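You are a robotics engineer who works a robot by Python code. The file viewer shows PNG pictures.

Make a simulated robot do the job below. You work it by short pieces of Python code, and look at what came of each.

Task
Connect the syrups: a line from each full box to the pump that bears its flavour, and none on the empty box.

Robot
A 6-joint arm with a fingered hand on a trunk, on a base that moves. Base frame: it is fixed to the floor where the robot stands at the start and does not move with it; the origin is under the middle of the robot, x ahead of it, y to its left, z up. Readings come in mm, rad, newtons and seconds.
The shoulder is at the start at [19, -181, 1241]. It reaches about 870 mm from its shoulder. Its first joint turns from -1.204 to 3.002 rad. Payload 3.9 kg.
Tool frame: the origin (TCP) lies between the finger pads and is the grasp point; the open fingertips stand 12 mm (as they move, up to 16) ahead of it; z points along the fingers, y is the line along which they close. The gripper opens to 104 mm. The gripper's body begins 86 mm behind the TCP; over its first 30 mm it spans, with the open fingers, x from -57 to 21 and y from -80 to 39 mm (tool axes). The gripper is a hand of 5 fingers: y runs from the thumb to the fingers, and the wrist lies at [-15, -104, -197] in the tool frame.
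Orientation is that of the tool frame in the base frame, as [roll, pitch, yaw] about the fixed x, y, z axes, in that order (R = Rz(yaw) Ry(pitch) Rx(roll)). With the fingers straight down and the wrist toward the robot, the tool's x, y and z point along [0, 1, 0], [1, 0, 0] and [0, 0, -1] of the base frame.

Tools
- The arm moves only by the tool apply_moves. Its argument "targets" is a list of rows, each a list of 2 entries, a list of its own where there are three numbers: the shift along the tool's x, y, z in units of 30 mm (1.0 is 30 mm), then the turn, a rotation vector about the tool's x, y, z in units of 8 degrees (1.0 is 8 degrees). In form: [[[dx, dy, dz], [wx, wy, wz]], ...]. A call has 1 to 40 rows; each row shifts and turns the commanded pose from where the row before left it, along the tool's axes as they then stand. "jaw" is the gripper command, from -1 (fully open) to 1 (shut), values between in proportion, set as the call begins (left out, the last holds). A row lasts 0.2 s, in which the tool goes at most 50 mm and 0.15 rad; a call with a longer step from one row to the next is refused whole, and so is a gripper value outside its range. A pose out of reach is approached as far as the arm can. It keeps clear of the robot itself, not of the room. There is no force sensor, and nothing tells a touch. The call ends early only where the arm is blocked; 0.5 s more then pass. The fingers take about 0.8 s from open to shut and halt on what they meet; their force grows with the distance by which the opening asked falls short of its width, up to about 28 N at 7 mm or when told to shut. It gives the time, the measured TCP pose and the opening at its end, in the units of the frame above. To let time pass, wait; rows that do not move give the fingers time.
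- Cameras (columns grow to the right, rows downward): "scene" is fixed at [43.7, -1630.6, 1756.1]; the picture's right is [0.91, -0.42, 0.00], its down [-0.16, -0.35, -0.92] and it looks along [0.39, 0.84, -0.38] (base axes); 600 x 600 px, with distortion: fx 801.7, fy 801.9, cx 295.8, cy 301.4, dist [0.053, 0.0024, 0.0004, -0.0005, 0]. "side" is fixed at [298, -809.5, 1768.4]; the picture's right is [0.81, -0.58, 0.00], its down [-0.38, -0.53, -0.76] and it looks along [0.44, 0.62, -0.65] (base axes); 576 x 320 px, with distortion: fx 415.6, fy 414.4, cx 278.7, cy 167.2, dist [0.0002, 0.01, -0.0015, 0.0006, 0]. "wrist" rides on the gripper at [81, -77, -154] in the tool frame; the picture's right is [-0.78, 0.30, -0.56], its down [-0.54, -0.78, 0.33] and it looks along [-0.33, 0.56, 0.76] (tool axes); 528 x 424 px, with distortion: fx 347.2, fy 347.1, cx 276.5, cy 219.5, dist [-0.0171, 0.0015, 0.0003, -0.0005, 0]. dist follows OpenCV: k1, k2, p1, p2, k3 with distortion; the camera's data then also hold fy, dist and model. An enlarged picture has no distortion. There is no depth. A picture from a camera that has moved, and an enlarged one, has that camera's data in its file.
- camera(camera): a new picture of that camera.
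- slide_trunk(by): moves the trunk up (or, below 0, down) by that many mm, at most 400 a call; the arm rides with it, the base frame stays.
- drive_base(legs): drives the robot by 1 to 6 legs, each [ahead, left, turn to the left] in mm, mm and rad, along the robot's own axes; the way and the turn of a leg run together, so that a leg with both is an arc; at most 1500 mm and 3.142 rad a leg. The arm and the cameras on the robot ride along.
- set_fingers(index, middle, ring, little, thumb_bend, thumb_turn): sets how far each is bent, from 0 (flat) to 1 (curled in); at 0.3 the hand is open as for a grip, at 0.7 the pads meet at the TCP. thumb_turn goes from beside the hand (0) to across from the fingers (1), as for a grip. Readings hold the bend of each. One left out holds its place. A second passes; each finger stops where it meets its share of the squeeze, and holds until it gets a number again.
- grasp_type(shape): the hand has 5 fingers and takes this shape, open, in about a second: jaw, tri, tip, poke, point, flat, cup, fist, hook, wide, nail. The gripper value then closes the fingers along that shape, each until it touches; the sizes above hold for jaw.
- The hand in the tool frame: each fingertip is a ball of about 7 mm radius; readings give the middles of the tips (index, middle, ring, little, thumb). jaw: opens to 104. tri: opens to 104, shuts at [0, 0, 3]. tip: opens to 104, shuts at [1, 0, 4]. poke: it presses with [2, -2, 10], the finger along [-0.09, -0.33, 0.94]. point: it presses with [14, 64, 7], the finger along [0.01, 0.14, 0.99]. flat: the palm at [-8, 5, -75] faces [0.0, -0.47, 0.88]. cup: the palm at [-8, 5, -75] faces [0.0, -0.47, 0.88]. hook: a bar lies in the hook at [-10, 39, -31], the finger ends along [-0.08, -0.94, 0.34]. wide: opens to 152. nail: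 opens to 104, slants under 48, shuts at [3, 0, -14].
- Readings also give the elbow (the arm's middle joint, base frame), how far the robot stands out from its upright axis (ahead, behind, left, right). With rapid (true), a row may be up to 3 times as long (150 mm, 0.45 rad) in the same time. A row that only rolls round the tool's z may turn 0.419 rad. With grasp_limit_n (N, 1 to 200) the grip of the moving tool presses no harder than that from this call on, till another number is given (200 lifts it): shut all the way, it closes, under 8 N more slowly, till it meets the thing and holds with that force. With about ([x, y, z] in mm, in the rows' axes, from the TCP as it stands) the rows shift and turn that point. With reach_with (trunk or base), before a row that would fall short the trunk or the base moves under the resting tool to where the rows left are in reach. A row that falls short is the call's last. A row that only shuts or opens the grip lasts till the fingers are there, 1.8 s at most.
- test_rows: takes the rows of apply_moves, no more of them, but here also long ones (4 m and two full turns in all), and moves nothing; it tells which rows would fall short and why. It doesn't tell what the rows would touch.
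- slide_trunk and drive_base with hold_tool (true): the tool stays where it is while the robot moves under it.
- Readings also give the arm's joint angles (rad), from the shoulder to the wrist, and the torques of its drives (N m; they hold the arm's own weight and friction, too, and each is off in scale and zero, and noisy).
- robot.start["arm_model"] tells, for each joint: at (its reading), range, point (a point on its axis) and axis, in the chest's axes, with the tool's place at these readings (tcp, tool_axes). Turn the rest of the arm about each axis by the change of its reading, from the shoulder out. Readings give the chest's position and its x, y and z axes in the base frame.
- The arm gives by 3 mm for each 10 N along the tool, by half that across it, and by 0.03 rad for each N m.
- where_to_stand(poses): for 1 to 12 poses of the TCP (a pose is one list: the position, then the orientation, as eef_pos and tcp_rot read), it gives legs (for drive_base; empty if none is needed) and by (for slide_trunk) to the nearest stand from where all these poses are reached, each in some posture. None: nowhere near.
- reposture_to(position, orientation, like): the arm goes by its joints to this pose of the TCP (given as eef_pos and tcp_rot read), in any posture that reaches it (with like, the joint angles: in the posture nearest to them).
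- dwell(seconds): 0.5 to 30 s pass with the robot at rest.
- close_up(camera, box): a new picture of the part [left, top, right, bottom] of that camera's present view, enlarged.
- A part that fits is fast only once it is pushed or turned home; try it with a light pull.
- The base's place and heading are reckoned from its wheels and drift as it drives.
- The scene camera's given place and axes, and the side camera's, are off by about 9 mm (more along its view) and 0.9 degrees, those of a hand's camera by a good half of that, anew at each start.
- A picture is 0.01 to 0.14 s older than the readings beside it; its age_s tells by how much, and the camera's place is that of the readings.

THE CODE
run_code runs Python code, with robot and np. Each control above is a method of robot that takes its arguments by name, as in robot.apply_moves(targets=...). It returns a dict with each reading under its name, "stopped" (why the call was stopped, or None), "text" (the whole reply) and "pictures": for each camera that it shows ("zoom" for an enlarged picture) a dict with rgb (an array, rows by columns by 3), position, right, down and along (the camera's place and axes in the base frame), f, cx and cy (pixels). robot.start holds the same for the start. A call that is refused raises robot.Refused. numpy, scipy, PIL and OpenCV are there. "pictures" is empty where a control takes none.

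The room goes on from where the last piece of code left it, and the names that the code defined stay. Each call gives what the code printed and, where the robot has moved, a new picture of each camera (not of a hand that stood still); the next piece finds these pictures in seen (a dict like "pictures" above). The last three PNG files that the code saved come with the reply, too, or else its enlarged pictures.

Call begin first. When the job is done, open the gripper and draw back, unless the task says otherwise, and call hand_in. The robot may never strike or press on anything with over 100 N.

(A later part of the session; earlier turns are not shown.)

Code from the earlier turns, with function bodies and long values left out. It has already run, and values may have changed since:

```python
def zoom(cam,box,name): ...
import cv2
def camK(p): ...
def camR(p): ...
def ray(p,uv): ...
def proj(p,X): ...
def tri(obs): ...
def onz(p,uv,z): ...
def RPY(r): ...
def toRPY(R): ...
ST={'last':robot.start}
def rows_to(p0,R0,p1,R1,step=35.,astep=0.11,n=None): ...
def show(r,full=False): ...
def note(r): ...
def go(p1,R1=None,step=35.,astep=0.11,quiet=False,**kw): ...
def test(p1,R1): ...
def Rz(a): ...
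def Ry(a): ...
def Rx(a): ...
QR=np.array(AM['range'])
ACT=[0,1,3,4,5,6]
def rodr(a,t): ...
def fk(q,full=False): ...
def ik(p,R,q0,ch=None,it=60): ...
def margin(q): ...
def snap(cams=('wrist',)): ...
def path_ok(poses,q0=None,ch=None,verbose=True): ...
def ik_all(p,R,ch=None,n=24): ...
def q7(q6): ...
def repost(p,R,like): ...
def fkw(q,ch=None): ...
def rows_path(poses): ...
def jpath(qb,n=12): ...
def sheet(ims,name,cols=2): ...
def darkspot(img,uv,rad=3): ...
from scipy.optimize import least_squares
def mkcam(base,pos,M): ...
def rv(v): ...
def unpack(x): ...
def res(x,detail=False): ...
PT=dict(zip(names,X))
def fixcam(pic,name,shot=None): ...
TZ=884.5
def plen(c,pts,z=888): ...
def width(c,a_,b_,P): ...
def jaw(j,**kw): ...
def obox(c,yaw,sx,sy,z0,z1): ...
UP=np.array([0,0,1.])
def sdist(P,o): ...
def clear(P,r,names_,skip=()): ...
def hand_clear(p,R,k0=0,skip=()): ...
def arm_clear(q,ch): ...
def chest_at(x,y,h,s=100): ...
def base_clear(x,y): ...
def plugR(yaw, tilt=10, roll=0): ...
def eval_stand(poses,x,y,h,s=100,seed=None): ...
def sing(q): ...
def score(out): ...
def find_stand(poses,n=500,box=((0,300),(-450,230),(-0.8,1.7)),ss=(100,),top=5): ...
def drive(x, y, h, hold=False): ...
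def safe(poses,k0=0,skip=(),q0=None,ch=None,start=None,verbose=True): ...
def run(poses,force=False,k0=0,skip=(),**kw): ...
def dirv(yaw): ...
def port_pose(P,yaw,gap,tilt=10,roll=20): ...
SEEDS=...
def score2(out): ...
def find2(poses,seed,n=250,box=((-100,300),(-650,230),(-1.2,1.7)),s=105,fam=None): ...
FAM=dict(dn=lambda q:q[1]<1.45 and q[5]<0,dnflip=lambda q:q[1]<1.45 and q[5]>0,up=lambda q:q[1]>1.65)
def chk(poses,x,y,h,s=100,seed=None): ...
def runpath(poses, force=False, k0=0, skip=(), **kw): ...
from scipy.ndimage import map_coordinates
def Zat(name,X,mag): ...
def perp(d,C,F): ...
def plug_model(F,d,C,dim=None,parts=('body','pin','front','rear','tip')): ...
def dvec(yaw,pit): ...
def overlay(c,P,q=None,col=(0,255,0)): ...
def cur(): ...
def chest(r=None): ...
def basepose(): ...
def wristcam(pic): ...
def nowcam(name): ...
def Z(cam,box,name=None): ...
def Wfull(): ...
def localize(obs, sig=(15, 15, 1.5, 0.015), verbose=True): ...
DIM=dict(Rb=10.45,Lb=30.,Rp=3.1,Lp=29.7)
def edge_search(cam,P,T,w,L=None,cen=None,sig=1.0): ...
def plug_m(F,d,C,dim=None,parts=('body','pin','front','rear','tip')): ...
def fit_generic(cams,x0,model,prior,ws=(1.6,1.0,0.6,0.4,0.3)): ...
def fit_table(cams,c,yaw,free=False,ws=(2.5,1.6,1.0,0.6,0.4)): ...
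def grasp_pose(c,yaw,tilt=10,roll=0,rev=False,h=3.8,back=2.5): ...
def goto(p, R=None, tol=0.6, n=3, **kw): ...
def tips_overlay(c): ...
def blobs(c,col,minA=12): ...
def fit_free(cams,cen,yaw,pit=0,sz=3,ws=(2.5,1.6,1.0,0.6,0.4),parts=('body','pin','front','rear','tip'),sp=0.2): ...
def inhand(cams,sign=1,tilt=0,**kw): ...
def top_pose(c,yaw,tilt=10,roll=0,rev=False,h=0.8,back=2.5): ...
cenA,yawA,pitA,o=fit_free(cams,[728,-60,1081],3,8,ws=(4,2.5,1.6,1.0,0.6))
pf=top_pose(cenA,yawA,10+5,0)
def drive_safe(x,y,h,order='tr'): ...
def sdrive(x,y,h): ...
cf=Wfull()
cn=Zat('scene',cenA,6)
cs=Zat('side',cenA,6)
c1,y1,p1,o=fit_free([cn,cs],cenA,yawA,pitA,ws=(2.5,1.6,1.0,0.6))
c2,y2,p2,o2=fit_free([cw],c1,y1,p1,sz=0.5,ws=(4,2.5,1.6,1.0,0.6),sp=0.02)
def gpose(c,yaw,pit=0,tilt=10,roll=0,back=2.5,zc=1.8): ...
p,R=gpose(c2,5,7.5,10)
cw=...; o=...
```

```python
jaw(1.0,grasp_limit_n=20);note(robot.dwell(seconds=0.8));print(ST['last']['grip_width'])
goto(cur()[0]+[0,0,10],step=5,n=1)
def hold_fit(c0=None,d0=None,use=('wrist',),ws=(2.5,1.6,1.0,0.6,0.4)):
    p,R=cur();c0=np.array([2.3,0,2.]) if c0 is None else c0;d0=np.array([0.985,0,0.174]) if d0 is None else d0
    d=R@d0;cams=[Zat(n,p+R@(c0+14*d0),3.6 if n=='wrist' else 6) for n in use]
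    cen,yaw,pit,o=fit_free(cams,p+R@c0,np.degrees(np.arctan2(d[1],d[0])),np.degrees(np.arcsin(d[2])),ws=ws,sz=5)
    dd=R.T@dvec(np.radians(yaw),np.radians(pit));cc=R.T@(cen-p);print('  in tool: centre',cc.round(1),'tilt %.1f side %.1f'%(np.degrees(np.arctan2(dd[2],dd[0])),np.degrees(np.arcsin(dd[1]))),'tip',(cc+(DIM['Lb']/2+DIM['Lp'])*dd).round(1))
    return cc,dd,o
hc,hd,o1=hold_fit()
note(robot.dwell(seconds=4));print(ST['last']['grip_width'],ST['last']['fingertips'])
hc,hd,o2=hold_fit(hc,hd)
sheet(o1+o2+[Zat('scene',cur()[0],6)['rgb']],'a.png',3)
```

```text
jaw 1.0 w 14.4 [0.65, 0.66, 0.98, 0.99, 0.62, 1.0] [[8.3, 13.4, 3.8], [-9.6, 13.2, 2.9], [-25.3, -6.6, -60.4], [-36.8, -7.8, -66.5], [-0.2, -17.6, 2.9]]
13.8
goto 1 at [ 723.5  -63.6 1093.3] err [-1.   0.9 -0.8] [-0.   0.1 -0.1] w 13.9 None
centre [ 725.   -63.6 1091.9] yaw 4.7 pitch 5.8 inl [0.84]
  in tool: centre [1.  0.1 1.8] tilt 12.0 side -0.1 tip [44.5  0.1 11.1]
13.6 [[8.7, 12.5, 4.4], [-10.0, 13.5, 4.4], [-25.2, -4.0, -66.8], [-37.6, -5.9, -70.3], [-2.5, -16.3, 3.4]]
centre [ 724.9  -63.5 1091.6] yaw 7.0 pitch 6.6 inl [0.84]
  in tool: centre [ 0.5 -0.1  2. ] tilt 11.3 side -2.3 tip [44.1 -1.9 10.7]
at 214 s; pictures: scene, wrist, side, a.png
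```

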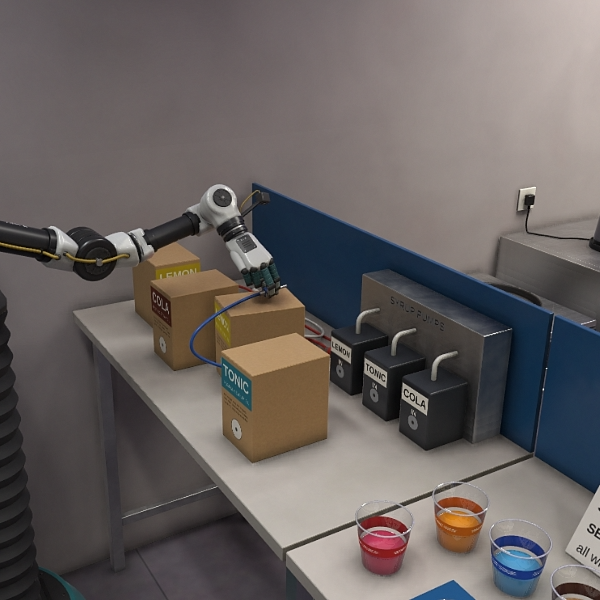

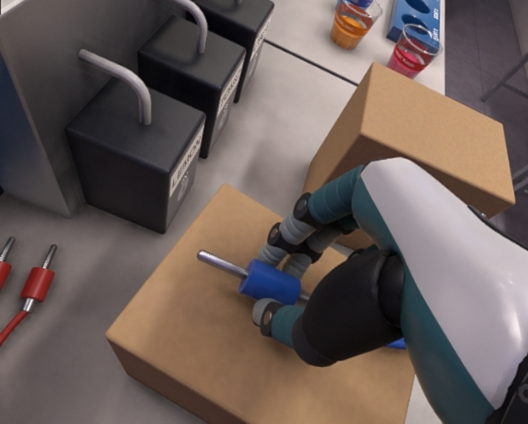

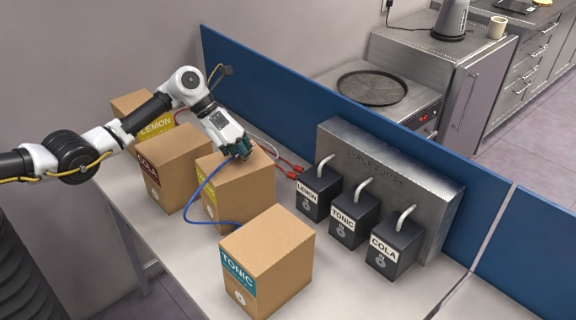

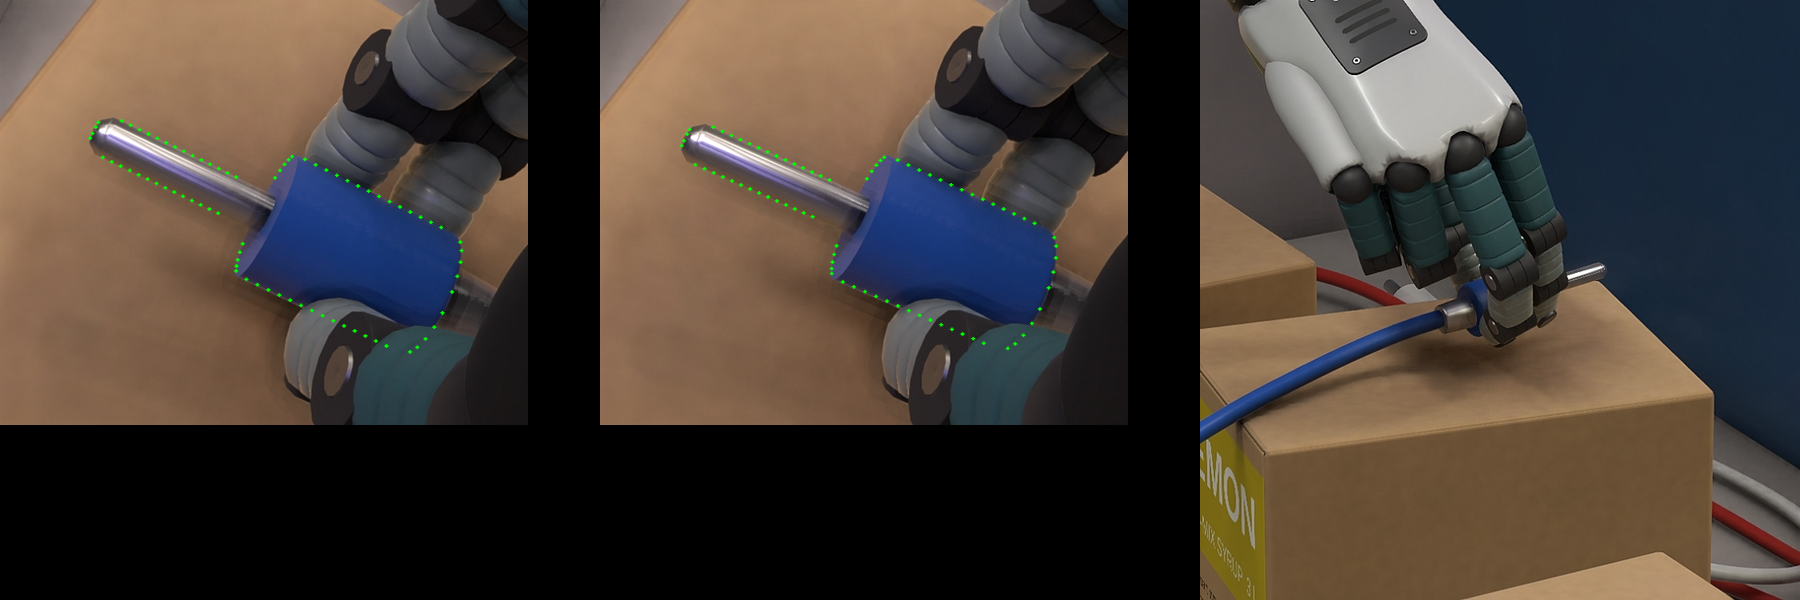

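```python
TIPL=DIM['Lb']/2+DIM['Lp']
def align(a,b):
    v=np.cross(a,b);s=np.linalg.norm(v);return rv(v/max(s,1e-9)*np.arctan2(s,a@b))
def ins_pose(P,yaw,gap,hc,hd,roll=25,pit=0):
    R=Rz(yaw)@Ry(-pit)@Rx(roll)@np.diag([1,-1,-1.])@align(hd,np.array([1.,0,0]))
    return np.array(P)-gap*dirv(yaw)-R@(hc+TIPL*hd),R
pi_,Ri=ins_pose(PT['LP'],-3.2,15,hc,hd)
pth=[(np.array([700,-60,1110.]),plugR(3,20,0)),(np.array([560,-52,1105.]),plugR(-2,25,5)),(np.array([545,-50,1030.]),plugR(-2,20,15)),(pi_,Ri)]
if run(pth,k0=3,step=15,astep=0.08):
    hc,hd,o=hold_fit(hc,hd)
    sheet(o+[Zat('scene',PT['LP']-[20,0,0],6)['rgb'],Zat('side',PT['LP']-[20,0,0],6)['rgb']],'a.png',3)
```

```text
[ 700.  -60. 1110.] err 0.0 marg 0.24 sing 86 [ 0.96 -0.17  0.95 -0.79 -1.66  1.69] (37.9, 'pipR', 'lemon') (92.6, 'el', 'cola')
[ 560.  -52. 1105.] err 0.0 marg 0.08 sing 106 [ 0.57 -0.32  1.68 -0.98 -1.83  1.54] (41.1, 'pipR', 'lemon') (93.1, 'el', 'cola')
[ 545.  -50. 1030.] err 0.0 marg 0.09 sing 138 [ 0.46 -0.25  1.71 -0.71 -1.87  1.64] (48.6, 'pipI', 'lemon') (97.6, 'fore', 'cola')
[551. -51. 930.] err 0.0 marg 0.14 sing 140 [ 0.43 -0.1   1.5  -0.34 -1.83  1.81] (30.6, 'cam', 'lemon') (19.9, 'fore', 'cola')
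t 215.0 pos [ 696.6  -62.  1110.5] rot [ 3.14  -0.343  0.044] w 13.5 stop None
   err [-0.518  0.154 -0.314] [-0.104  0.342  0.081]
t 217.1 pos [ 596.5  -57.1 1107.5] rot [-3.074 -0.412 -0.046] w 13.1 stop None
   err [39.337 -3.979  1.686] [-1.422  1.374  1.608]
SHORT time: 217.1
eef_pos: [596.5, -57.1, 1107.5]
tcp_rot: [-3.074, -0.412, -0.046]
grip_width: 13.1
shape: tri
bend: [0.66, 0.65, 1.0, 1.0, 0.62, 1.0]
fingertips: [[8.7, 12.5, 4.4], [-8.8, 13.8, 4.4], [-26.0, -3.4, -66.3], [-37.6, -5.9, -70.3], [-0.9, -16.9, 2.3]]
joint angles: [0.665, -0.274, 0.0, 1.506, -0.925, -1.808, 1.578]
joint torques: [18.14, -1.93, -0.95, 6.54, -1.14, 0.48, -0.14]
elbow: [255.8, 53.0, 1113.0]
out of reach, approached as far as the arm can: row 8 (row 8: the arm would meet the robot's body; short by 11.0 mm and 0.017 rad)
joints allow a turn about the tool's z of: [0.349, 0.0]
trunk travel left (down, up): [-445.0, 12.0]
robot x, y, heading: [19.1, 121.6, 0.096]
stands out: [577.0, 319.0, 284.0, 285.0]
chest position: [-10.8, 115.6, 1341.7]
chest axes: [[0.995, 0.0997, -0.002], [-0.0997, 0.995, 0.0015], [0.0022, -0.0013, 1.0]]
at 217 s; pictures: scene, wrist, side
```

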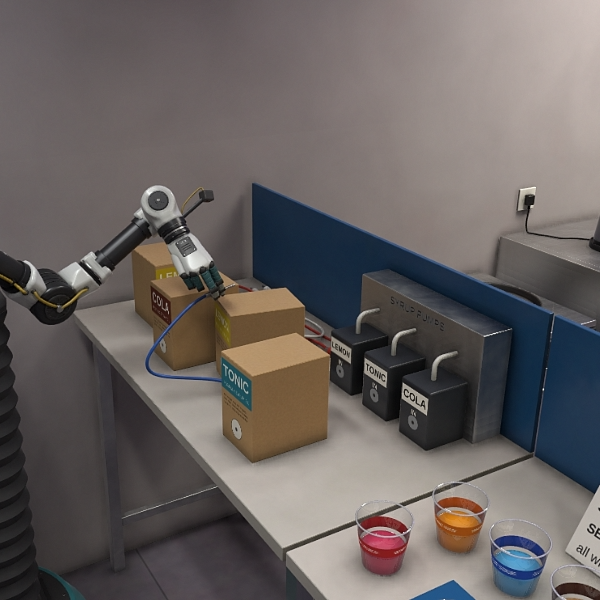

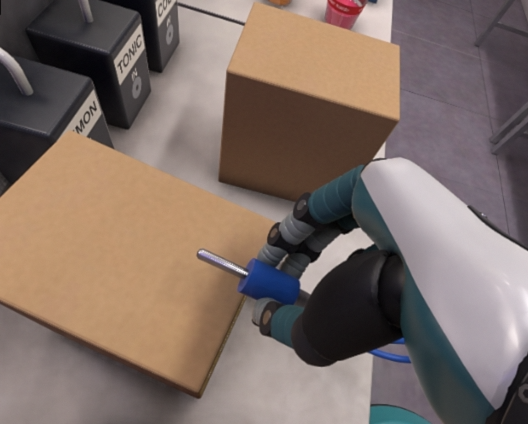

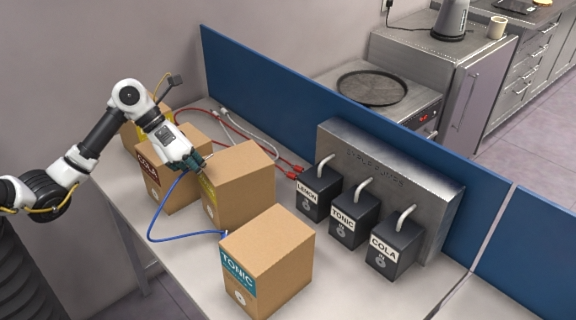

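```python
def margin(q): return min(np.minimum(q-QR[:,0],QR[:,1]-q)[ACT].min(),q[1]+0.25)
pth=[(np.array([545,-50,1090.]),plugR(-2,22,15)),(np.array([545,-50,1010.]),plugR(-2,15,22)),(pi_,Ri)]
pend=ins_pose(PT['LP'],-3.2,-30,hc,hd)
rs=find2([cur()]+pth+[pend],SEEDS['dn'],fam=FAM['dn'],s=100,n=400,box=((-150,100),(-200,220),(-0.1,0.9)))
```

```text
[  0.43 -69.   171.08   0.12 100.  ]
       [ 0.87 -0.07  1.13 -0.69 -1.68  1.7 ] (127.4, 'fore', 'cola') 114
       [ 0.74 -0.03  1.44 -0.5  -1.88  1.69] (148.9, 'fore', 'cola') 141
       [ 0.69  0.03  1.31 -0.28 -1.81  1.74] (93.1, 'fore', 'cola') 127
       [ 0.7   0.05  1.05 -0.19 -1.64  1.82] (20.2, 'fore', 'cola') 100
       [ 0.91  0.06  0.67 -0.2  -1.47  1.84] (17.2, 'fore', 'cola') 57
at 217 s; pictures: none, as the robot has not moved
```

```python
def run(poses,force=False,k0=0,skip=(),**kw):
    if not safe(poses,k0,skip) and not force: print('NOT RUN');return False
    p0,Ra=cur();rows=[]
    for p1,R1 in poses: rows+=rows_to(p0,Ra,np.array(p1,float),R1,100,0.3);p0,Ra=np.array(p1,float),R1
    t=robot.test_rows(targets=rows[:40])['text']
    if not t.startswith('every row'): print(t);print('NOT RUN');return False
    for p,R in poses:
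        r=go(p,R,**kw)
        if r['stopped'] or np.linalg.norm(cur()[0]-np.array(p))>8: print('SHORT',r['text']);return False
    return True
drive(-55,150,basepose()[2],hold=True)
if run(pth[:2],k0=3,step=15,astep=0.08): pass
```

```text
t 222.3 pos [ 597.7  -56.7 1108.3] rot [-3.074 -0.41  -0.046] w 13.3 stop None
  base [-59.014 149.244   0.114]
[ 545.  -50. 1090.] err 0.0 marg 0.11 sing 128 [ 0.71 -0.1   1.48 -0.56 -1.9   1.68] (48.5, 'pipI', 'lemon') (132.4, 'fore', 'cola')
[ 545.  -50. 1010.] err 0.0 marg 0.12 sing 134 [ 0.66 -0.03  1.37 -0.34 -1.84  1.74] (51.2, 'pipI', 'lemon') (93.1, 'fore', 'cola')
t 223.6 pos [ 542.2  -50.  1090.9] rot [-2.862 -0.375 -0.15 ] w 13.0 stop None
   err [-0.034  0.561  0.086] [-0.13  -0.257 -0.07 ]
t 225.2 pos [ 541.3  -51.  1009.9] rot [-2.747 -0.24  -0.145] w 13.0 stop None
   err [-0.923 -0.448 -0.914] [-0.069  0.144 -0.007]
at 225 s; pictures: scene, wrist, side
```

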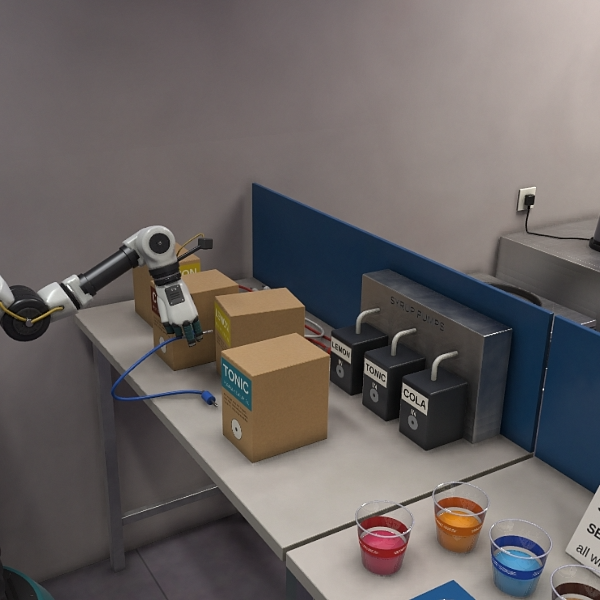

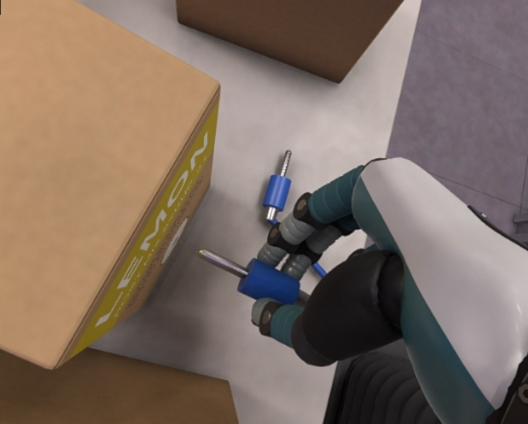

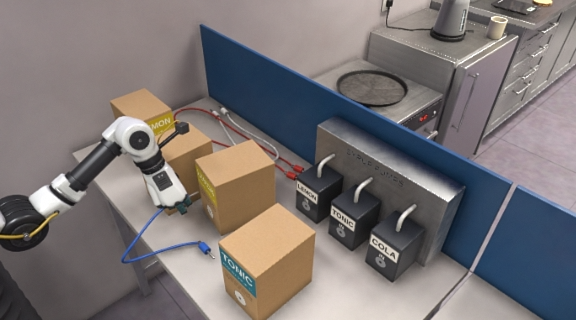

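```python
cf=Wfull()
PT['CbFR']=np.array([523.5,38.5,TZ])
localize([(cf,(220,83),PT['LtFR']),(cf,(52,370),PT['LtFL']),(cf,(339,83),PT['TbFL']),(cf,(178,21),PT['TbBL'])])
hc,hd,o=hold_fit(hc,hd)
pi_,Ri=ins_pose(PT['LP'],-3.2,45,hc,hd)
if run([(pi_,Ri)],k0=3,step=12,astep=0.08):
    hc,hd,o=hold_fit(hc,hd)
    cw=Zat('wrist',PT['LP'],5);cs=Zat('side',PT['LP']-[25,0,0],6)
    sheet(o+[cw['rgb'],Zat('scene',PT['LP']-[20,0,0],6)['rgb'],cs['rgb']],'a.png',2)
```

```text
loc shift [ 2.1  0.9 -0.3] yaw -0.25 res mm [-2.9 -0.   1.  -0.   1.4 -0.3  0.3  0.3]
centre [ 547.7  -48.7 1007. ] yaw -3.2 pitch 4.3 inl [0.86]
  in tool: centre [ 0.9 -0.2  2.3] tilt 10.5 side -0.8 tip [44.6 -0.8 10.4]
[521. -49. 930.] err 0.0 marg 0.18 sing 129 [ 0.54 -0.    1.32 -0.24 -1.75  1.78] (36.0, 'pipM', 'table') (35.3, 'fore', 'cola')
t 227.6 pos [517.3 -49.7 930. ] rot [-2.693 -0.162 -0.156] w 13.0 stop None
   err [ 1.326  0.684 -0.891] [ 0.262 -0.145 -0.146]
centre [523.  -47.3 926.7] yaw -0.9 pitch 1.5 inl [0.74]
  in tool: centre [ 0.3 -0.2  2.5] tilt 10.3 side -3.6 tip [43.9 -2.9 10.5]
at 228 s; pictures: scene, wrist, side, a.png
```

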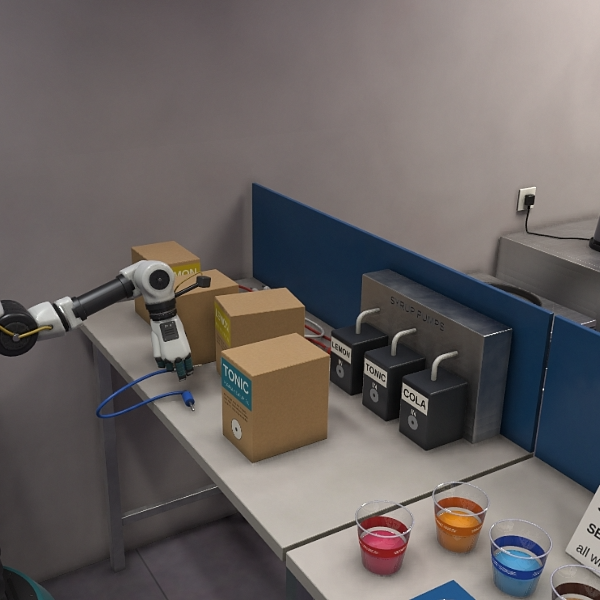

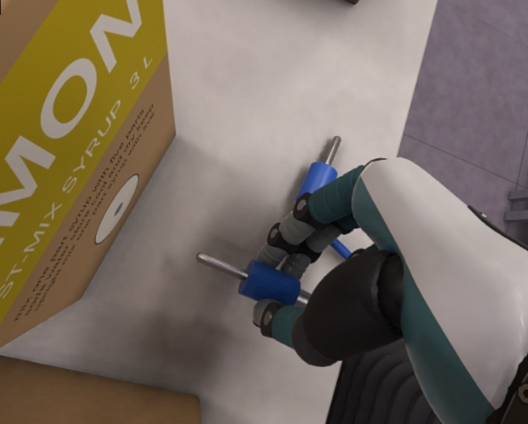

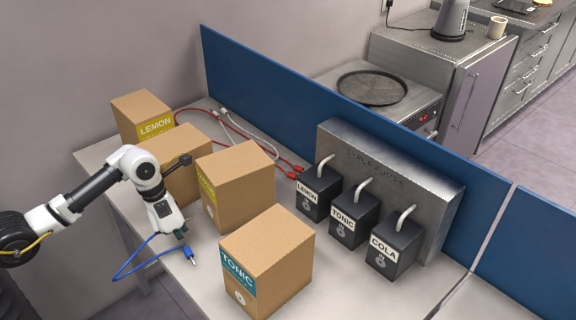

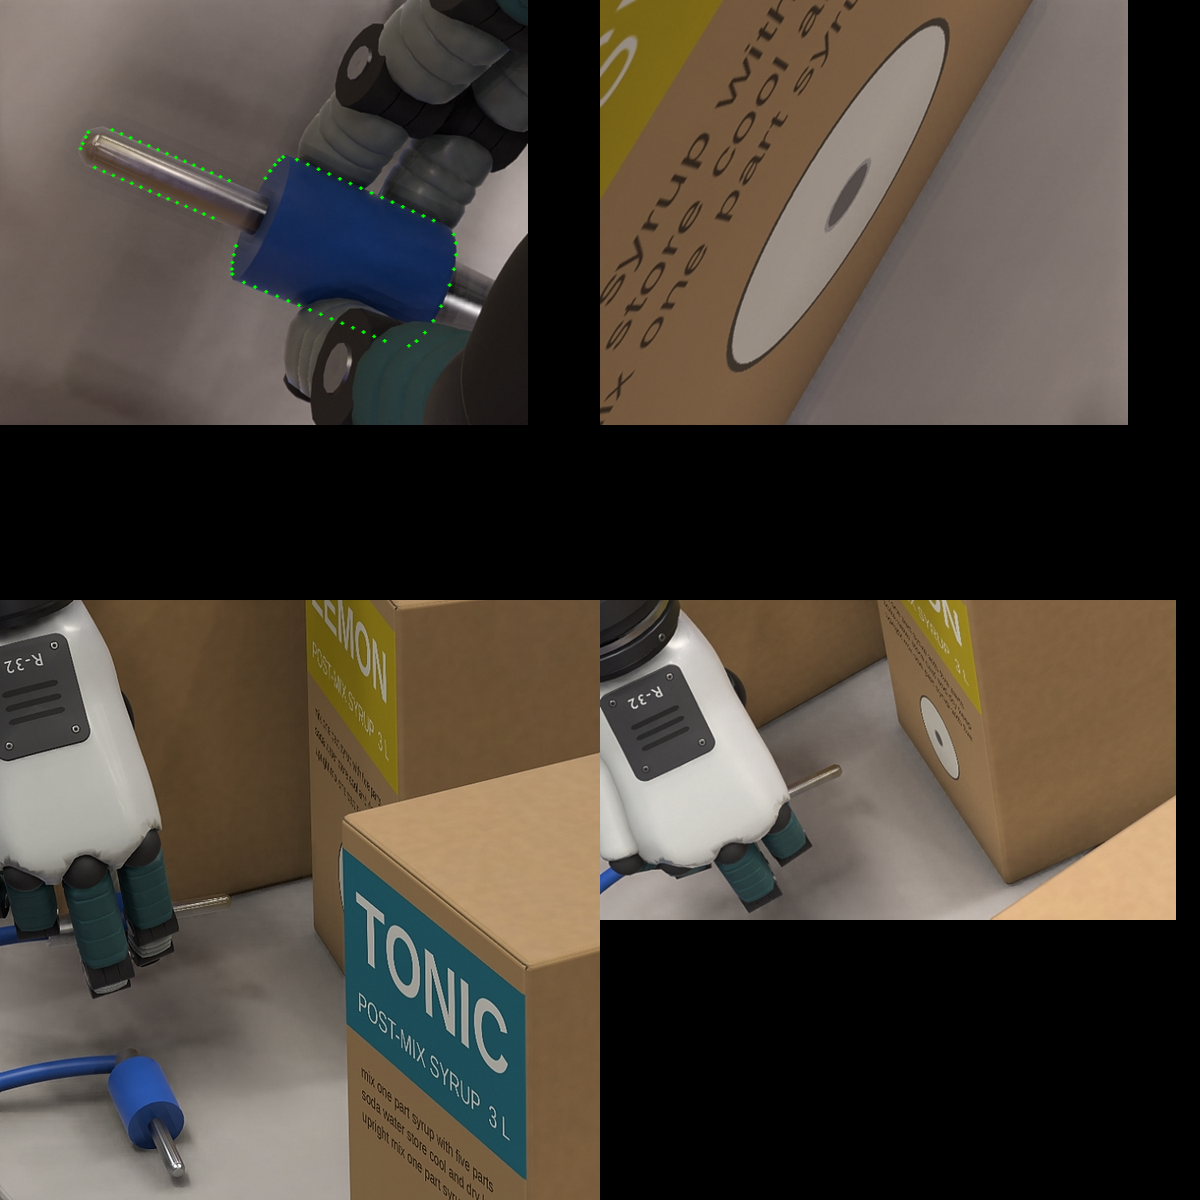

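```python
def disc_m(P,yaw,r,n=40):
    a=np.linspace(0,2*np.pi,n,endpoint=False);l=dirv(yaw+90)
    Q=np.array(P)+r*(np.cos(a)[:,None]*l+np.sin(a)[:,None]*UP);T=-np.sin(a)[:,None]*l+np.cos(a)[:,None]*UP
    return Q,T,['disc']*n,np.repeat([np.array(P,float)],n,0)
def fit_disc(c,P0,yaw,r,thr=None,fit_r=False):
    # bright disc by threshold, then fit of the projected circle to its outline (partly hidden is fine)
    g=cv2.GaussianBlur(c['rgb'][...,2].astype(np.float32),(0,0),0.8);x=np.r_[np.array(P0,float),r];s=c['f']/np.linalg.norm(x[:3]-c['position'])
    Q=disc_m(x[:3],yaw,0.65*r)[0];best=None
    for du in np.arange(-5,5.1,0.5)*s:
        for dv in np.arange(-5,5.1,0.5)*s:
            a=proj(c,disc_m(x[:3],yaw,0.85*r)[0])+[du,dv] if best is None else a0+[du,dv]
            if best is None:a0=a-[du,dv];b0=proj(c,disc_m(x[:3],yaw,1.15*r)[0]);best=(-1e9,0,0)
            b=b0+[du,dv];v=map_coordinates(g,[a[:,1],a[:,0]],order=1,mode='nearest').mean()-map_coordinates(g,[b[:,1],b[:,0]],order=1,mode='nearest').mean()
            best=max(best,(v,du,dv))
    x[:3]+=(best[1]*c['right']+best[2]*c['down'])/s;x0=x.copy();v0=x[:3]-c['position'];v0/=np.linalg.norm(v0)
    for w in (2.0,1.0,0.6):
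        Q,T,L,cen=disc_m(x[:3],yaw,x[3]);uv=proj(c,Q);t=proj(c,Q+0.3*T)-uv;t/=np.linalg.norm(t,axis=1)[:,None];nn=np.c_[-t[:,1],t[:,0]];nn*=np.sign(((uv-proj(c,cen))*nn).sum(1))[:,None]
        o=np.arange(-max(2,w*s)-1,max(2,w*s)+1.01,0.25);S=uv[:,None]+o[None,:,None]*nn[:,None]
        pr=map_coordinates(g,[S[...,1],S[...,0]],order=1,mode='nearest');D=pr[:,:-6]-pr[:,6:];i=D.argmax(1);q=uv+o[3:-3][i][:,None]*nn;st=D.max(1);wt=np.clip(st/np.percentile(st,60),0,1)**2
        r0=lambda x:((proj(c,disc_m(x[:3],yaw,x[3])[0])-q)*nn).sum(1)
        for it in range(4):
            rw=wt/np.sqrt(1+(r0(x)/(2 if it==0 else 0.7))**2)
            x=least_squares(lambda x:np.r_[r0(x)*rw,(x[:3]-x0[:3])@v0/(0.02 if fit_r else 5),(x[3]-r)/(2 if fit_r else 0.005)],x,method='lm').x
    return x[:3],x[3],float(np.mean(np.abs(r0(x))<1))
def crop(im,uv,h,k=3):
    u,v=int(uv[0]),int(uv[1]);A=np.zeros((2*h,2*h,3),np.uint8);H,W_=im.shape[:2];a,b,c,d=max(0,v-h),min(H,v+h),max(0,u-h),min(W_,u+h)
    A[a-(v-h):b-(v-h),c-(u-h):d-(u-h)]=im[a:b,c:d];return cv2.resize(A,None,fx=k,fy=k,interpolation=cv2.INTER_CUBIC)
def upcam(c,X,h,k=3):
    uv=proj(c,X)[0];u,v=int(uv[0]),int(uv[1]);d={a:b for a,b in c.items() if a!='_g'};d['rgb']=crop(c['rgb'],uv,h,k);d['f']=c['f']*k;d['cx']=(c['cx']-(u-h)+0.5)*k-0.5;d['cy']=(c['cy']-(v-h)+0.5)*k-0.5;d.pop('fy',None);return d
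ims=[]
for c in (cw,cs):
    P,r_,fr=fit_disc(c,PT['LP'],-3.2,18.5,fit_r=True);print(P,r_,fr)
    ims.append(overlay(c,disc_m(P,-3.2,r_)[0]))
cn2=Zat('scene',PT['TP'],6);P,r_,fr=fit_disc(cn2,PT['TP'],7,18.5,fit_r=True);print(P,r_,fr);ims.append(overlay(cn2,disc_m(P,7,r_)[0]))
cn3=Zat('scene',PT['pT'],6);P,r_,fr=fit_disc(cn3,[856.5,-321.5,928],6,14.5,fit_r=True);print(P,r_,fr);ims.append(overlay(cn3,disc_m(P,6,r_)[0]))
sheet(ims,'a.png')
```

```text
[614.293 -54.255 927.589] 19.73037021199544 0.35
[612.598 -54.236 927.754] 19.89463536954095 1.0
[ 538.011 -333.406  927.215] 20.346133445409393 1.0
[ 856.036 -321.769  926.74 ] 15.098908737363526 1.0
at 228 s; pictures: a.png
```

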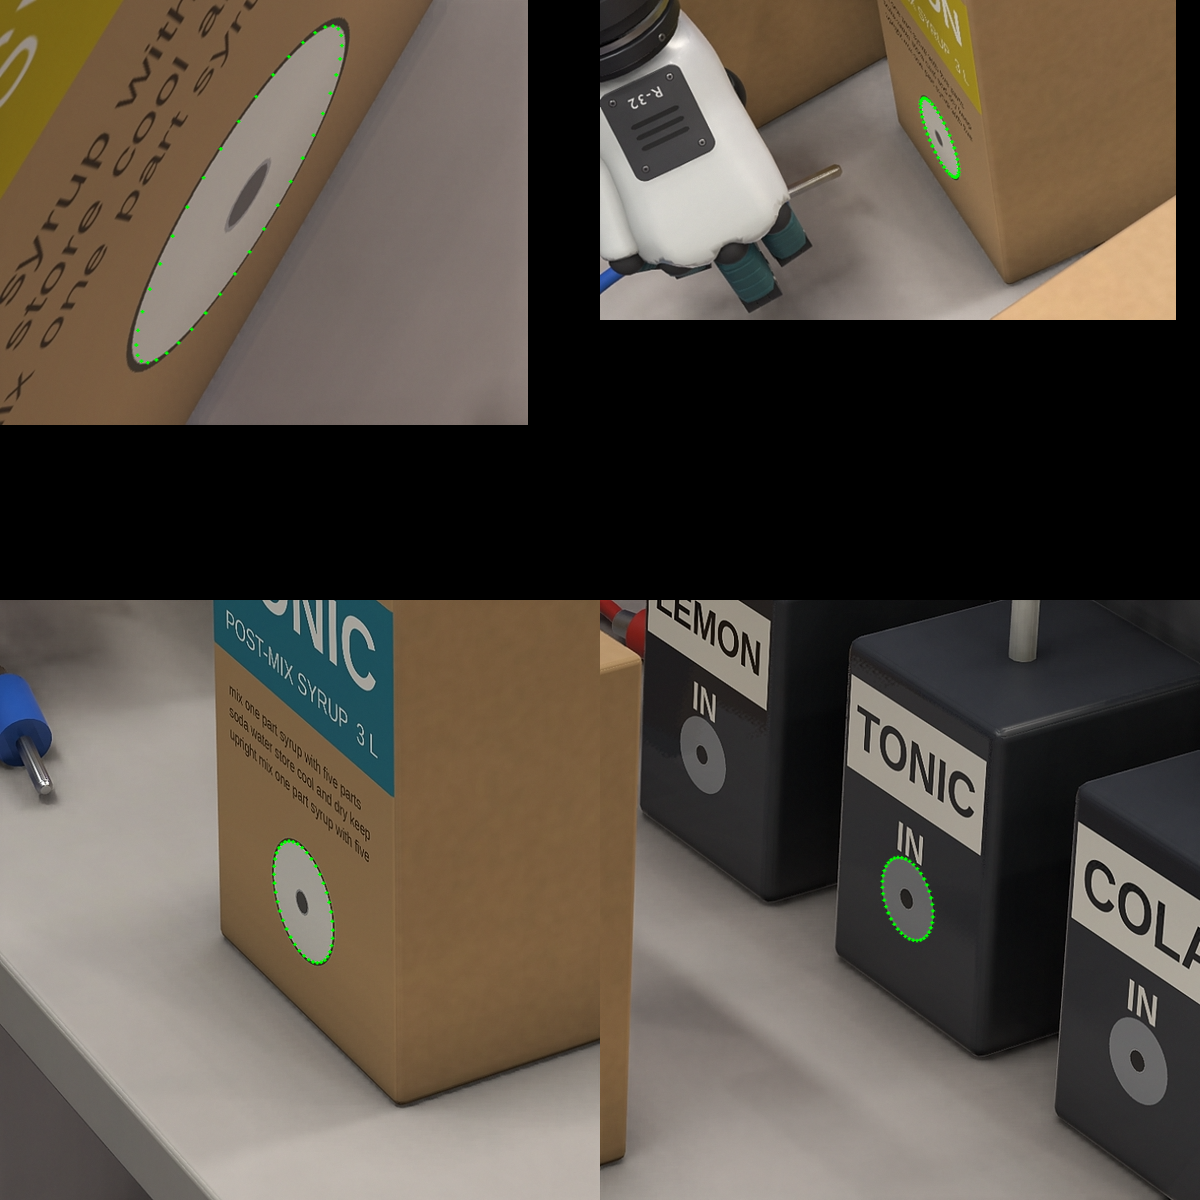

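```python
def fit_disc(c,P0,yaw,r,syaw=0.05,sdepth=3,search=5):
    g=cv2.GaussianBlur(c['rgb'][...,2].astype(np.float32),(0,0),0.8);x=np.r_[np.array(P0,float),yaw];s=c['f']/np.linalg.norm(x[:3]-c['position'])
    a0=proj(c,disc_m(x[:3],yaw,0.85*r)[0]);b0=proj(c,disc_m(x[:3],yaw,1.15*r)[0]);best=(-1e9,0,0)
    mc=lambda a:map_coordinates(g,[a[...,1],a[...,0]],order=1,mode='nearest')
    for du in np.arange(-search,search+.1,0.4)*s:
        for dv in np.arange(-search,search+.1,0.4)*s: best=max(best,((mc(a0+[du,dv])-mc(b0+[du,dv])).clip(-60,60).mean(),du,dv))
    x[:3]+=(best[1]*c['right']+best[2]*c['down'])/s;x0=x.copy();v0=x[:3]-c['position'];v0/=np.linalg.norm(v0)
    for w in (1.5,1.0,0.6,0.5):
        Q,T,L,cen=disc_m(x[:3],x[3],r,60);uv=proj(c,Q);t=proj(c,Q+0.3*T)-uv;t/=np.linalg.norm(t,axis=1)[:,None];nn=np.c_[-t[:,1],t[:,0]];nn*=np.sign(((uv-proj(c,cen))*nn).sum(1))[:,None]
        o=np.arange(-max(2,w*s)-1,max(2,w*s)+1.01,0.25);pr=mc(uv[:,None]+o[None,:,None]*nn[:,None]);D=pr[:,:-6]-pr[:,6:];i=D.argmax(1);q=uv+o[3:-3][i][:,None]*nn;st=D.max(1);wt=np.clip(st/np.percentile(st,50),0,1)**2
        r0=lambda x:((proj(c,disc_m(x[:3],x[3],r,60)[0])-q)*nn).sum(1)
        for it in range(4):
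            rw=wt/np.sqrt(1+(r0(x)/(3 if it==0 else 1))**2)
            x=least_squares(lambda x:np.r_[r0(x)*rw/1.5,(x[:3]-x0[:3])@v0/sdepth,(x[3]-yaw)/syaw],x,method='lm').x
    return x[:3],x[3],float(np.mean(np.abs(r0(x))<1))
def fit_pin(c,tip0,d,search=4,L0=20):
    # 2D search for the pin's outline, direction given
    g=cv2.GaussianBlur(np.sqrt(c['rgb'].astype(np.float32)+8),(0,0),0.6);s=c['f']/np.linalg.norm(tip0-c['position']);n,m,D=perp(d,c['position'],tip0);Rp=DIM['Rp']
    ss=np.linspace(-L0,-2.5,16);side=lambda r:np.concatenate([tip0+ss[:,None]*d+sg*r*m for sg in(1,-1)])
    ring=np.array([tip0+(-1.0)*d*k+(Rp-1+k)*(np.cos(a)*n+np.sin(a)*m) for k in(0,1) for a in np.linspace(0,6.283,36)])
    e=proj(c,tip0+d)[0]-proj(c,tip0)[0];e/=np.linalg.norm(e);f_=np.array([-e[1],e[0]]);ru=proj(c,ring)-proj(c,tip0);a_,b_=ru@e,ru@f_
    cap=np.array([proj(c,tip0)[0]+f_*k*s+e*a_[np.abs(b_-k*s)<0.5*s].max() for k in np.linspace(-1.6,1.6,7)])
    dl=max(0.9,0.2*s);A,B=proj(c,side(Rp-dl/s)),proj(c,side(Rp+dl/s));Ca,Cb=cap-dl*e,cap+dl*e
    mc=lambda a:np.stack([map_coordinates(g[...,k],[a[...,1],a[...,0]],order=1,mode='nearest') for k in range(3)],-1)
    O=np.arange(-search*s,search*s+.01,0.25);B2=proj(c,side(Rp+3*dl/s))
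    sc1=np.array([np.sqrt(np.linalg.norm(mc(A+o*f_)-mc(B+o*f_),axis=1).reshape(2,-1).clip(0,1.5).mean(1)).sum()-1.0*np.linalg.norm(mc(B2+o*f_)-mc(B+o*f_),axis=1).clip(0,1.5).mean() for o in O]);o1=O[sc1.argmax()]
    sc2=np.array([np.linalg.norm(mc(Ca+o1*f_+o*e)-mc(Cb+o1*f_+o*e),axis=1).clip(0,1.5).mean()-np.linalg.norm(mc(Cb+o1*f_+(o+2*dl)*e)-mc(Cb+o1*f_+o*e),axis=1).clip(0,1.5).mean() for o in O]);o2=O[sc2.argmax()]
    sh=o1*f_+o2*e;return tip0+(sh[0]*c['right']+sh[1]*c['down'])*((tip0-c['position'])@c['along'])/c['f']
def draw_pin(im,c,tip,d,col=(0,255,0)):
    n,m,D=perp(d,c['position'],tip);P=[tip+s_*d+sg*DIM['Rp']*m for s_ in(-2,-7,-12,-17,-22) for sg in(1,-1)]
    for u in proj(c,P):cv2.circle(im,(int(round(u[0]*16)),int(round(u[1]*16))),16,col,-1,cv2.LINE_AA,4)
    u=proj(c,tip)[0];cv2.drawMarker(im,(int(round(u[0])),int(round(u[1]))),(255,0,255),cv2.MARKER_CROSS,7,1)
P,yw,fr=fit_disc(cw,[614,-54.2,927.6],-3.2,20.1,syaw=3);print(P,yw,fr)
Ps,_,fr=fit_disc(cs,P,yw,20.1,sdepth=0.1);print(Ps,fr)
p,R=cur();tipw=p+R@(hc+TIPL*hd);dw=R@hd;print('tip by wrist',tipw,dw)
ims=[overlay(cw,disc_m(P,yw,20.1)[0])];cn=Zat('scene',tipw,6);tp={}
for c in (cs,cn):
    t_=fit_pin(c,tipw,dw);tp[c['name']]=t_;print(c['name'],t_);u=upcam(c,t_-8*dw,53,4);im=u['rgb'].copy();draw_pin(im,u,t_,dw);ims.append(im)
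sheet(ims,'a.png',3)
def tri3(items): return tri([(c,proj(c,X)[0]) for c,X in items])
print('port',tri3([(cw,P),(cs,Ps)]),'tip',tri3([(cw,tipw),(cs,tp['side'])]),tri3([(cw,tipw),(cn,tp['scene'])]))
```

```text
[614.601 -54.192 926.045] -4.018054614494978 1.0
[613.162 -52.921 926.278] 1.0
tip by wrist [567.4   -47.994 927.891] [ 1.    -0.016  0.026]
side [566.136 -45.754 929.156]
scene [565.783 -46.657 929.17 ]
port (array([613.524, -54.053, 927.51 ]), array([0.794, 0.794])) tip (array([566.569, -47.704, 930.782]), array([1.052, 1.052])) (array([566.513, -47.712, 929.48 ]), array([1.023, 1.023]))
at 228 s; pictures: a.png
```

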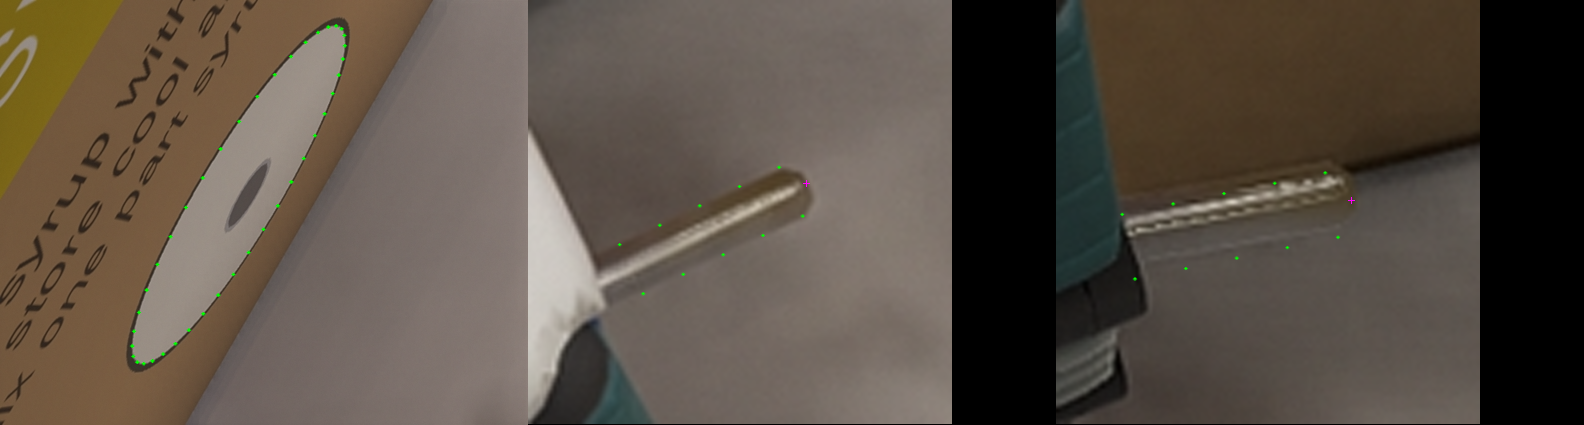

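```python
DIM['Rp']=2.8
G=dict(P=np.array([613.5,-54.05,927.5]),yaw=-4.0,r=20.1,roll=25)
def pframe(): return np.array([dirv(G['yaw']),dirv(G['yaw']+90),UP])
def measure(fixed=('side',),port_w=True,extra=(),name='a.png'):
    global hc,hd
    hc,hd,o=hold_fit(hc,hd);p,R=cur();tipw=p+R@(hc+TIPL*hd);dw=R@hd;cwp=nowcam('wrist');ims=[o[0]];T=[(cwp,tipw)];PP=[]
    if port_w:
        cw=Zat('wrist',G['P'],4.5);P,yw,fr=fit_disc(cw,G['P'],G['yaw'],G['r'],syaw=2,sdepth=1.5);print('  port by wrist',P.round(2),'yaw %.2f'%yw,fr);PP.append((cw,P));ims.append(overlay(cw,disc_m(P,yw,G['r'])[0]))
    for n in tuple(fixed)+tuple(extra):
        c=Zat(n,(G['P']+tipw)/2,6);t_=fit_pin(c,tipw+G.get('tipoff',0),dw);u=upcam(c,t_+(G['P']-t_)*0.3,70,3);im=u['rgb'].copy();draw_pin(im,u,t_,dw)
        if n in fixed:
            Ps,_,fr=fit_disc(c,G['P'],G['yaw'],G['r'],sdepth=0.1,search=3);PP.append((c,Ps));T.append((c,t_));u['rgb']=im;im=overlay(u,disc_m(Ps,G['yaw'],G['r'])[0],col=(255,255,0));print('  ',n,'port',Ps.round(2),fr,'tip',t_.round(2))
        else: print('  ',n,'tip',t_.round(2))
        ims.append(im)
    tip,e1=tri3(T);G['tip']=tip;G['tipoff']=tip-tipw;G['dw']=dw
    if len(PP)>1: P,e2=tri3(PP);G['P']=P;print('  port tri',P.round(2),e2.round(2))
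    e=pframe()@(tip-G['P']);print('  tip tri',tip.round(2),e1.round(2),'off from wrist',G['tipoff'].round(1))
    print('  >> tip-port (along,left,up)',e.round(2),' pin angle (left,up) deg',np.degrees(np.arcsin(pframe()[1:]@dw)).round(1))
    sheet(ims,name,2);return e
def approach(gap,orient=True,lat=0,up=0,**kw):
    p,R=cur();tt=hc+TIPL*hd+R.T@G['tipoff']
    if orient: R=align(R@hd,dirv(G['yaw']))@R
    goto(G['P']-gap*dirv(G['yaw'])+lat*dirv(G['yaw']+90)+up*UP-R@tt,R,**{**dict(step=6,n=1),**kw})
    p,R=cur();print('  predicted tip-port',(pframe()@(p+R@tt-G['P'])).round(2))
G['tipoff']=np.array([566.6,-47.7,930.6])-tipw
approach(24)
e=measure(('side',),extra=('scene',))
```

```text
goto 1 at [544.9 -50.3 927.5] err [-0.2  0.4  0.5] [-0.4  0.1  0.2] w 13.1 None
  predicted tip-port [-24.28   0.55   0.49]
centre [546.5 -49.3 926.7] yaw -5.4 pitch -2.8 inl [0.79]
  in tool: centre [ 1.3 -0.8  1.4] tilt 12.2 side -1.0 tip [44.8 -1.5 10.8]
  port by wrist [614.32 -53.78 926.85] yaw -4.05 1.0
   side port [612.81 -53.78 927.35] 1.0 tip [587.46 -53.23 925.46]
   scene tip [589.01 -51.42 930.15]
  port tri [613.67 -53.54 926.84] [0.7 0.7]
  tip tri [589.29 -52.77 924.09] [1.56 1.56] off from wrist [-1.4  0.7 -0.4]
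  >> tip-port (along,left,up) [-24.37  -0.93  -2.75]  pin angle (left,up) deg [-1.4 -2.8]
at 229 s; pictures: scene, wrist, side, a.png
```

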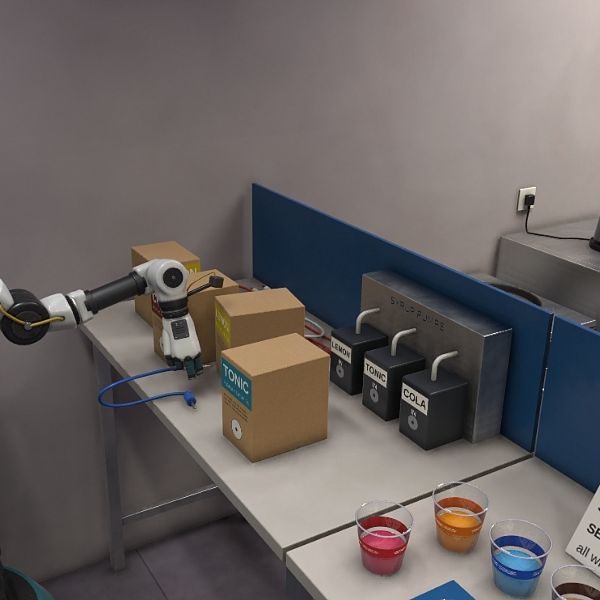

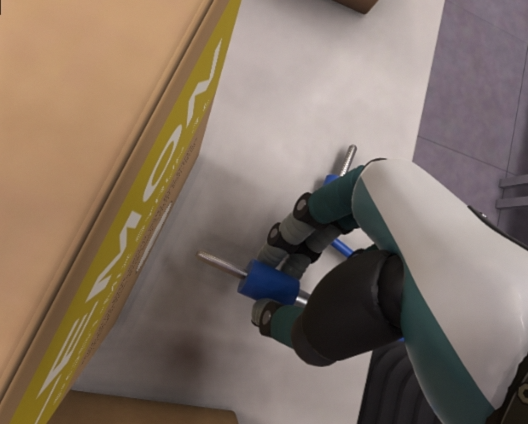

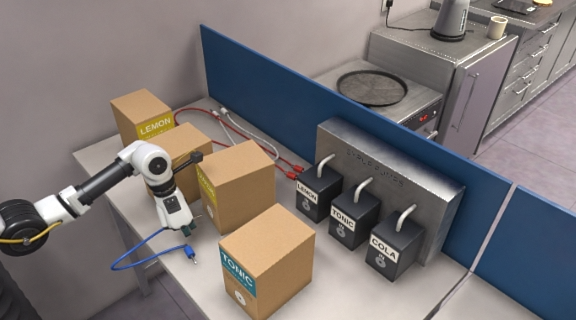

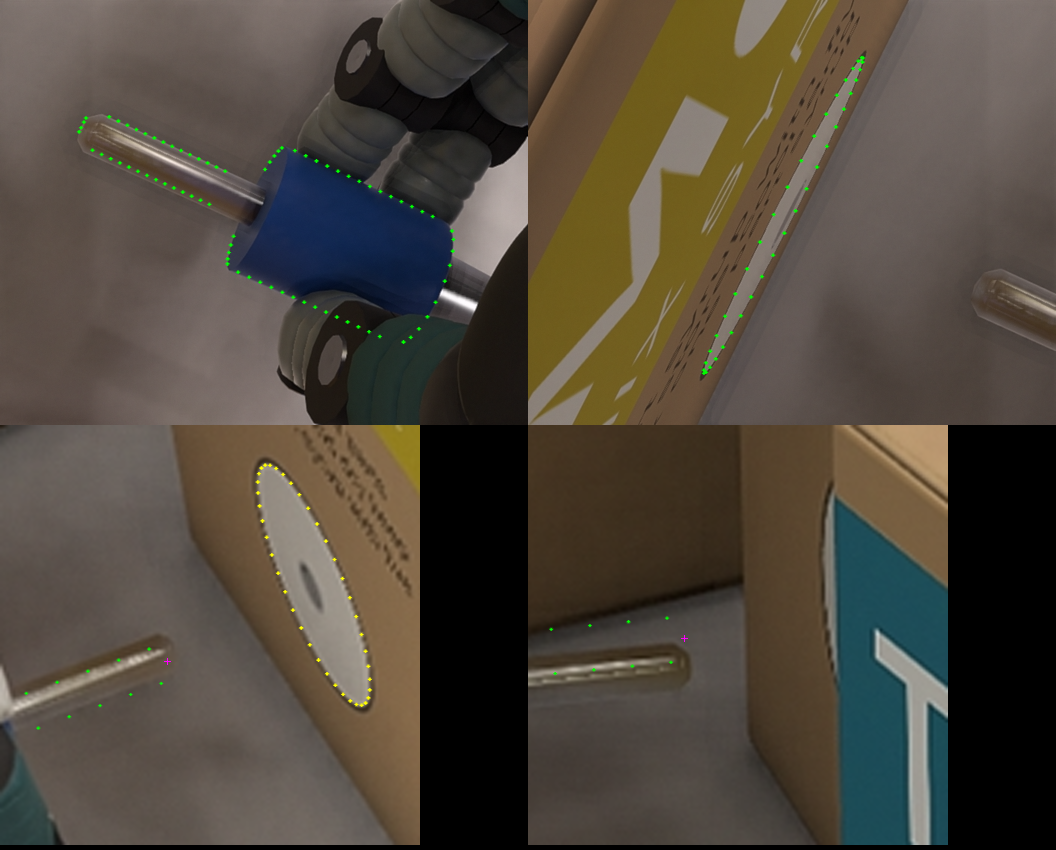

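```python
DIM['Rp']=3.0
def pin_crop(c,tip,d,k=16,back=24,fwd=9,half=9):
    s=c['f']/((tip-c['position'])@c['along']);u0=proj(c,tip)[0];e=proj(c,tip+d)[0]-u0;e/=np.linalg.norm(e);f_=np.array([-e[1],e[0]])
    n,m,D=perp(d,c['position'],tip);sl=abs((proj(c,tip+m)[0]-u0)@f_)
    xs=np.arange(-back*k,fwd*k)/k;ys=np.arange(-half*k,half*k)/k;Q=u0+xs[None,:,None]*sl*e+ys[:,None,None]*sl*f_
    im=cv2.remap(c['rgb'],Q[...,0].astype(np.float32),Q[...,1].astype(np.float32),cv2.INTER_CUBIC).astype(float)
    lo,hi=np.percentile(im,1),np.percentile(im,96);im=np.clip((im-lo)/(hi-lo)*235+10,0,255).astype(np.uint8).copy()
    X=lambda x:int(round((x+back)*k));Y=lambda y:int(round((y+half)*k))
    for y in range(-half+1,half):
        for x0 in (0,im.shape[1]-14):cv2.line(im,(x0,Y(y)),(x0+(14 if y%3==0 else 6),Y(y)),(0,255,255),1)
    for x in range(-back+1,fwd):cv2.line(im,(X(x),0),(X(x),14 if x==0 else 6),(0,255,255),1)
    for x in range(-20,0,4):
        for y in(-DIM['Rp'],DIM['Rp']):cv2.circle(im,(X(x),Y(y)),1,(0,255,0),-1)
    cv2.drawMarker(im,(X(0),Y(0)),(255,0,255),cv2.MARKER_CROSS,9,1);cv2.putText(im,c['name'],(20,30),0,0.6,(255,255,0),1)
    def back3(dx,dy):
        o,v=ray(c,u0+dx*sl*e+dy*sl*f_);return o+v*np.linalg.norm(tip-o)
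    return im,back3
def measure(fixed=('side',),port_w=True,extra=(),name='a.png'):
    global hc,hd
    hc,hd,o=hold_fit(hc,hd);p,R=cur();tipw=p+R@(hc+TIPL*hd);dw=R@hd;ims=[o[0]];M=dict(tipw=tipw,dw=dw,port=[],pin={},fixed=fixed)
    if port_w:
        cw=Zat('wrist',G['P'],4.5);P,yw,fr=fit_disc(cw,G['P'],G['yaw'],G['r'],syaw=2,sdepth=1.5);print('  port by wrist',P.round(2),'yaw %.2f'%yw,fr);M['port'].append((cw,P));ims.append(overlay(cw,disc_m(P,yw,G['r'])[0]))
    c=Zat('wrist',tipw-8*dw,6);im,b3=pin_crop(c,tipw,dw);M['pin']['wrist']=(c,b3);crops=[im]
    for n in tuple(fixed)+tuple(extra):
        c=Zat(n,(G['P']+tipw)/2,6);im,b3=pin_crop(c,tipw+G['tipoff'],dw);M['pin'][n]=(c,b3);crops.append(im)
        if n in fixed:
            Ps,_,fr=fit_disc(c,G['P'],G['yaw'],G['r'],sdepth=0.1,search=3);M['port'].append((c,Ps));u=upcam(c,(G['P']+tipw)/2,70,3);ims.append(overlay(u,disc_m(Ps,G['yaw'],G['r'])[0],col=(255,255,0)));print('  ',n,'port',Ps.round(2),fr)
    G['M']=M;sheet(ims,name,3);sheet(crops,'b.png',2)
def solve(**off):
    # off: per camera (dx,dy) of the real tip from the cross, mm, x right, y down
    M=G['M'];T=[(M['pin'][n][0],M['pin'][n][1](*off.get(n,(0,0)))) for n in ('wrist',)+tuple(M['fixed'])]
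    tip,e1=tri3(T);G['tip']=tip;G['tipoff']=tip-M['tipw']
    for n in M['pin']:
        if n not in ('wrist',)+tuple(M['fixed']):print('  with',n,tri3([T[0],(M['pin'][n][0],M['pin'][n][1](*off.get(n,(0,0))))])[0].round(2))
    if len(M['port'])>1: P,e2=tri3(M['port']);G['P']=P;print('  port tri',P.round(2),e2.round(2))
    e=pframe()@(tip-G['P']);print('  tip tri',tip.round(2),e1.round(2),'off from wrist',G['tipoff'].round(1))
    print('  >> tip-port (along,left,up)',e.round(2),' pin angle (left,up) deg',np.degrees(np.arcsin(pframe()[1:]@M['dw'])).round(1));return e
G['tipoff']=np.array([-1,0.5,2.])
measure(('side',),extra=('scene',))
```

```text
centre [546.5 -49.3 926.5] yaw -4.8 pitch -2.5 inl [0.61]
  in tool: centre [ 1.3 -0.7  1.6] tilt 12.1 side -1.7 tip [44.7 -2.  11. ]
  port by wrist [614.34 -53.73 926.44] yaw -4.05 1.0
   side port [613.03 -53.16 926.77] 1.0
at 229 s; pictures: a.png, b.png
```

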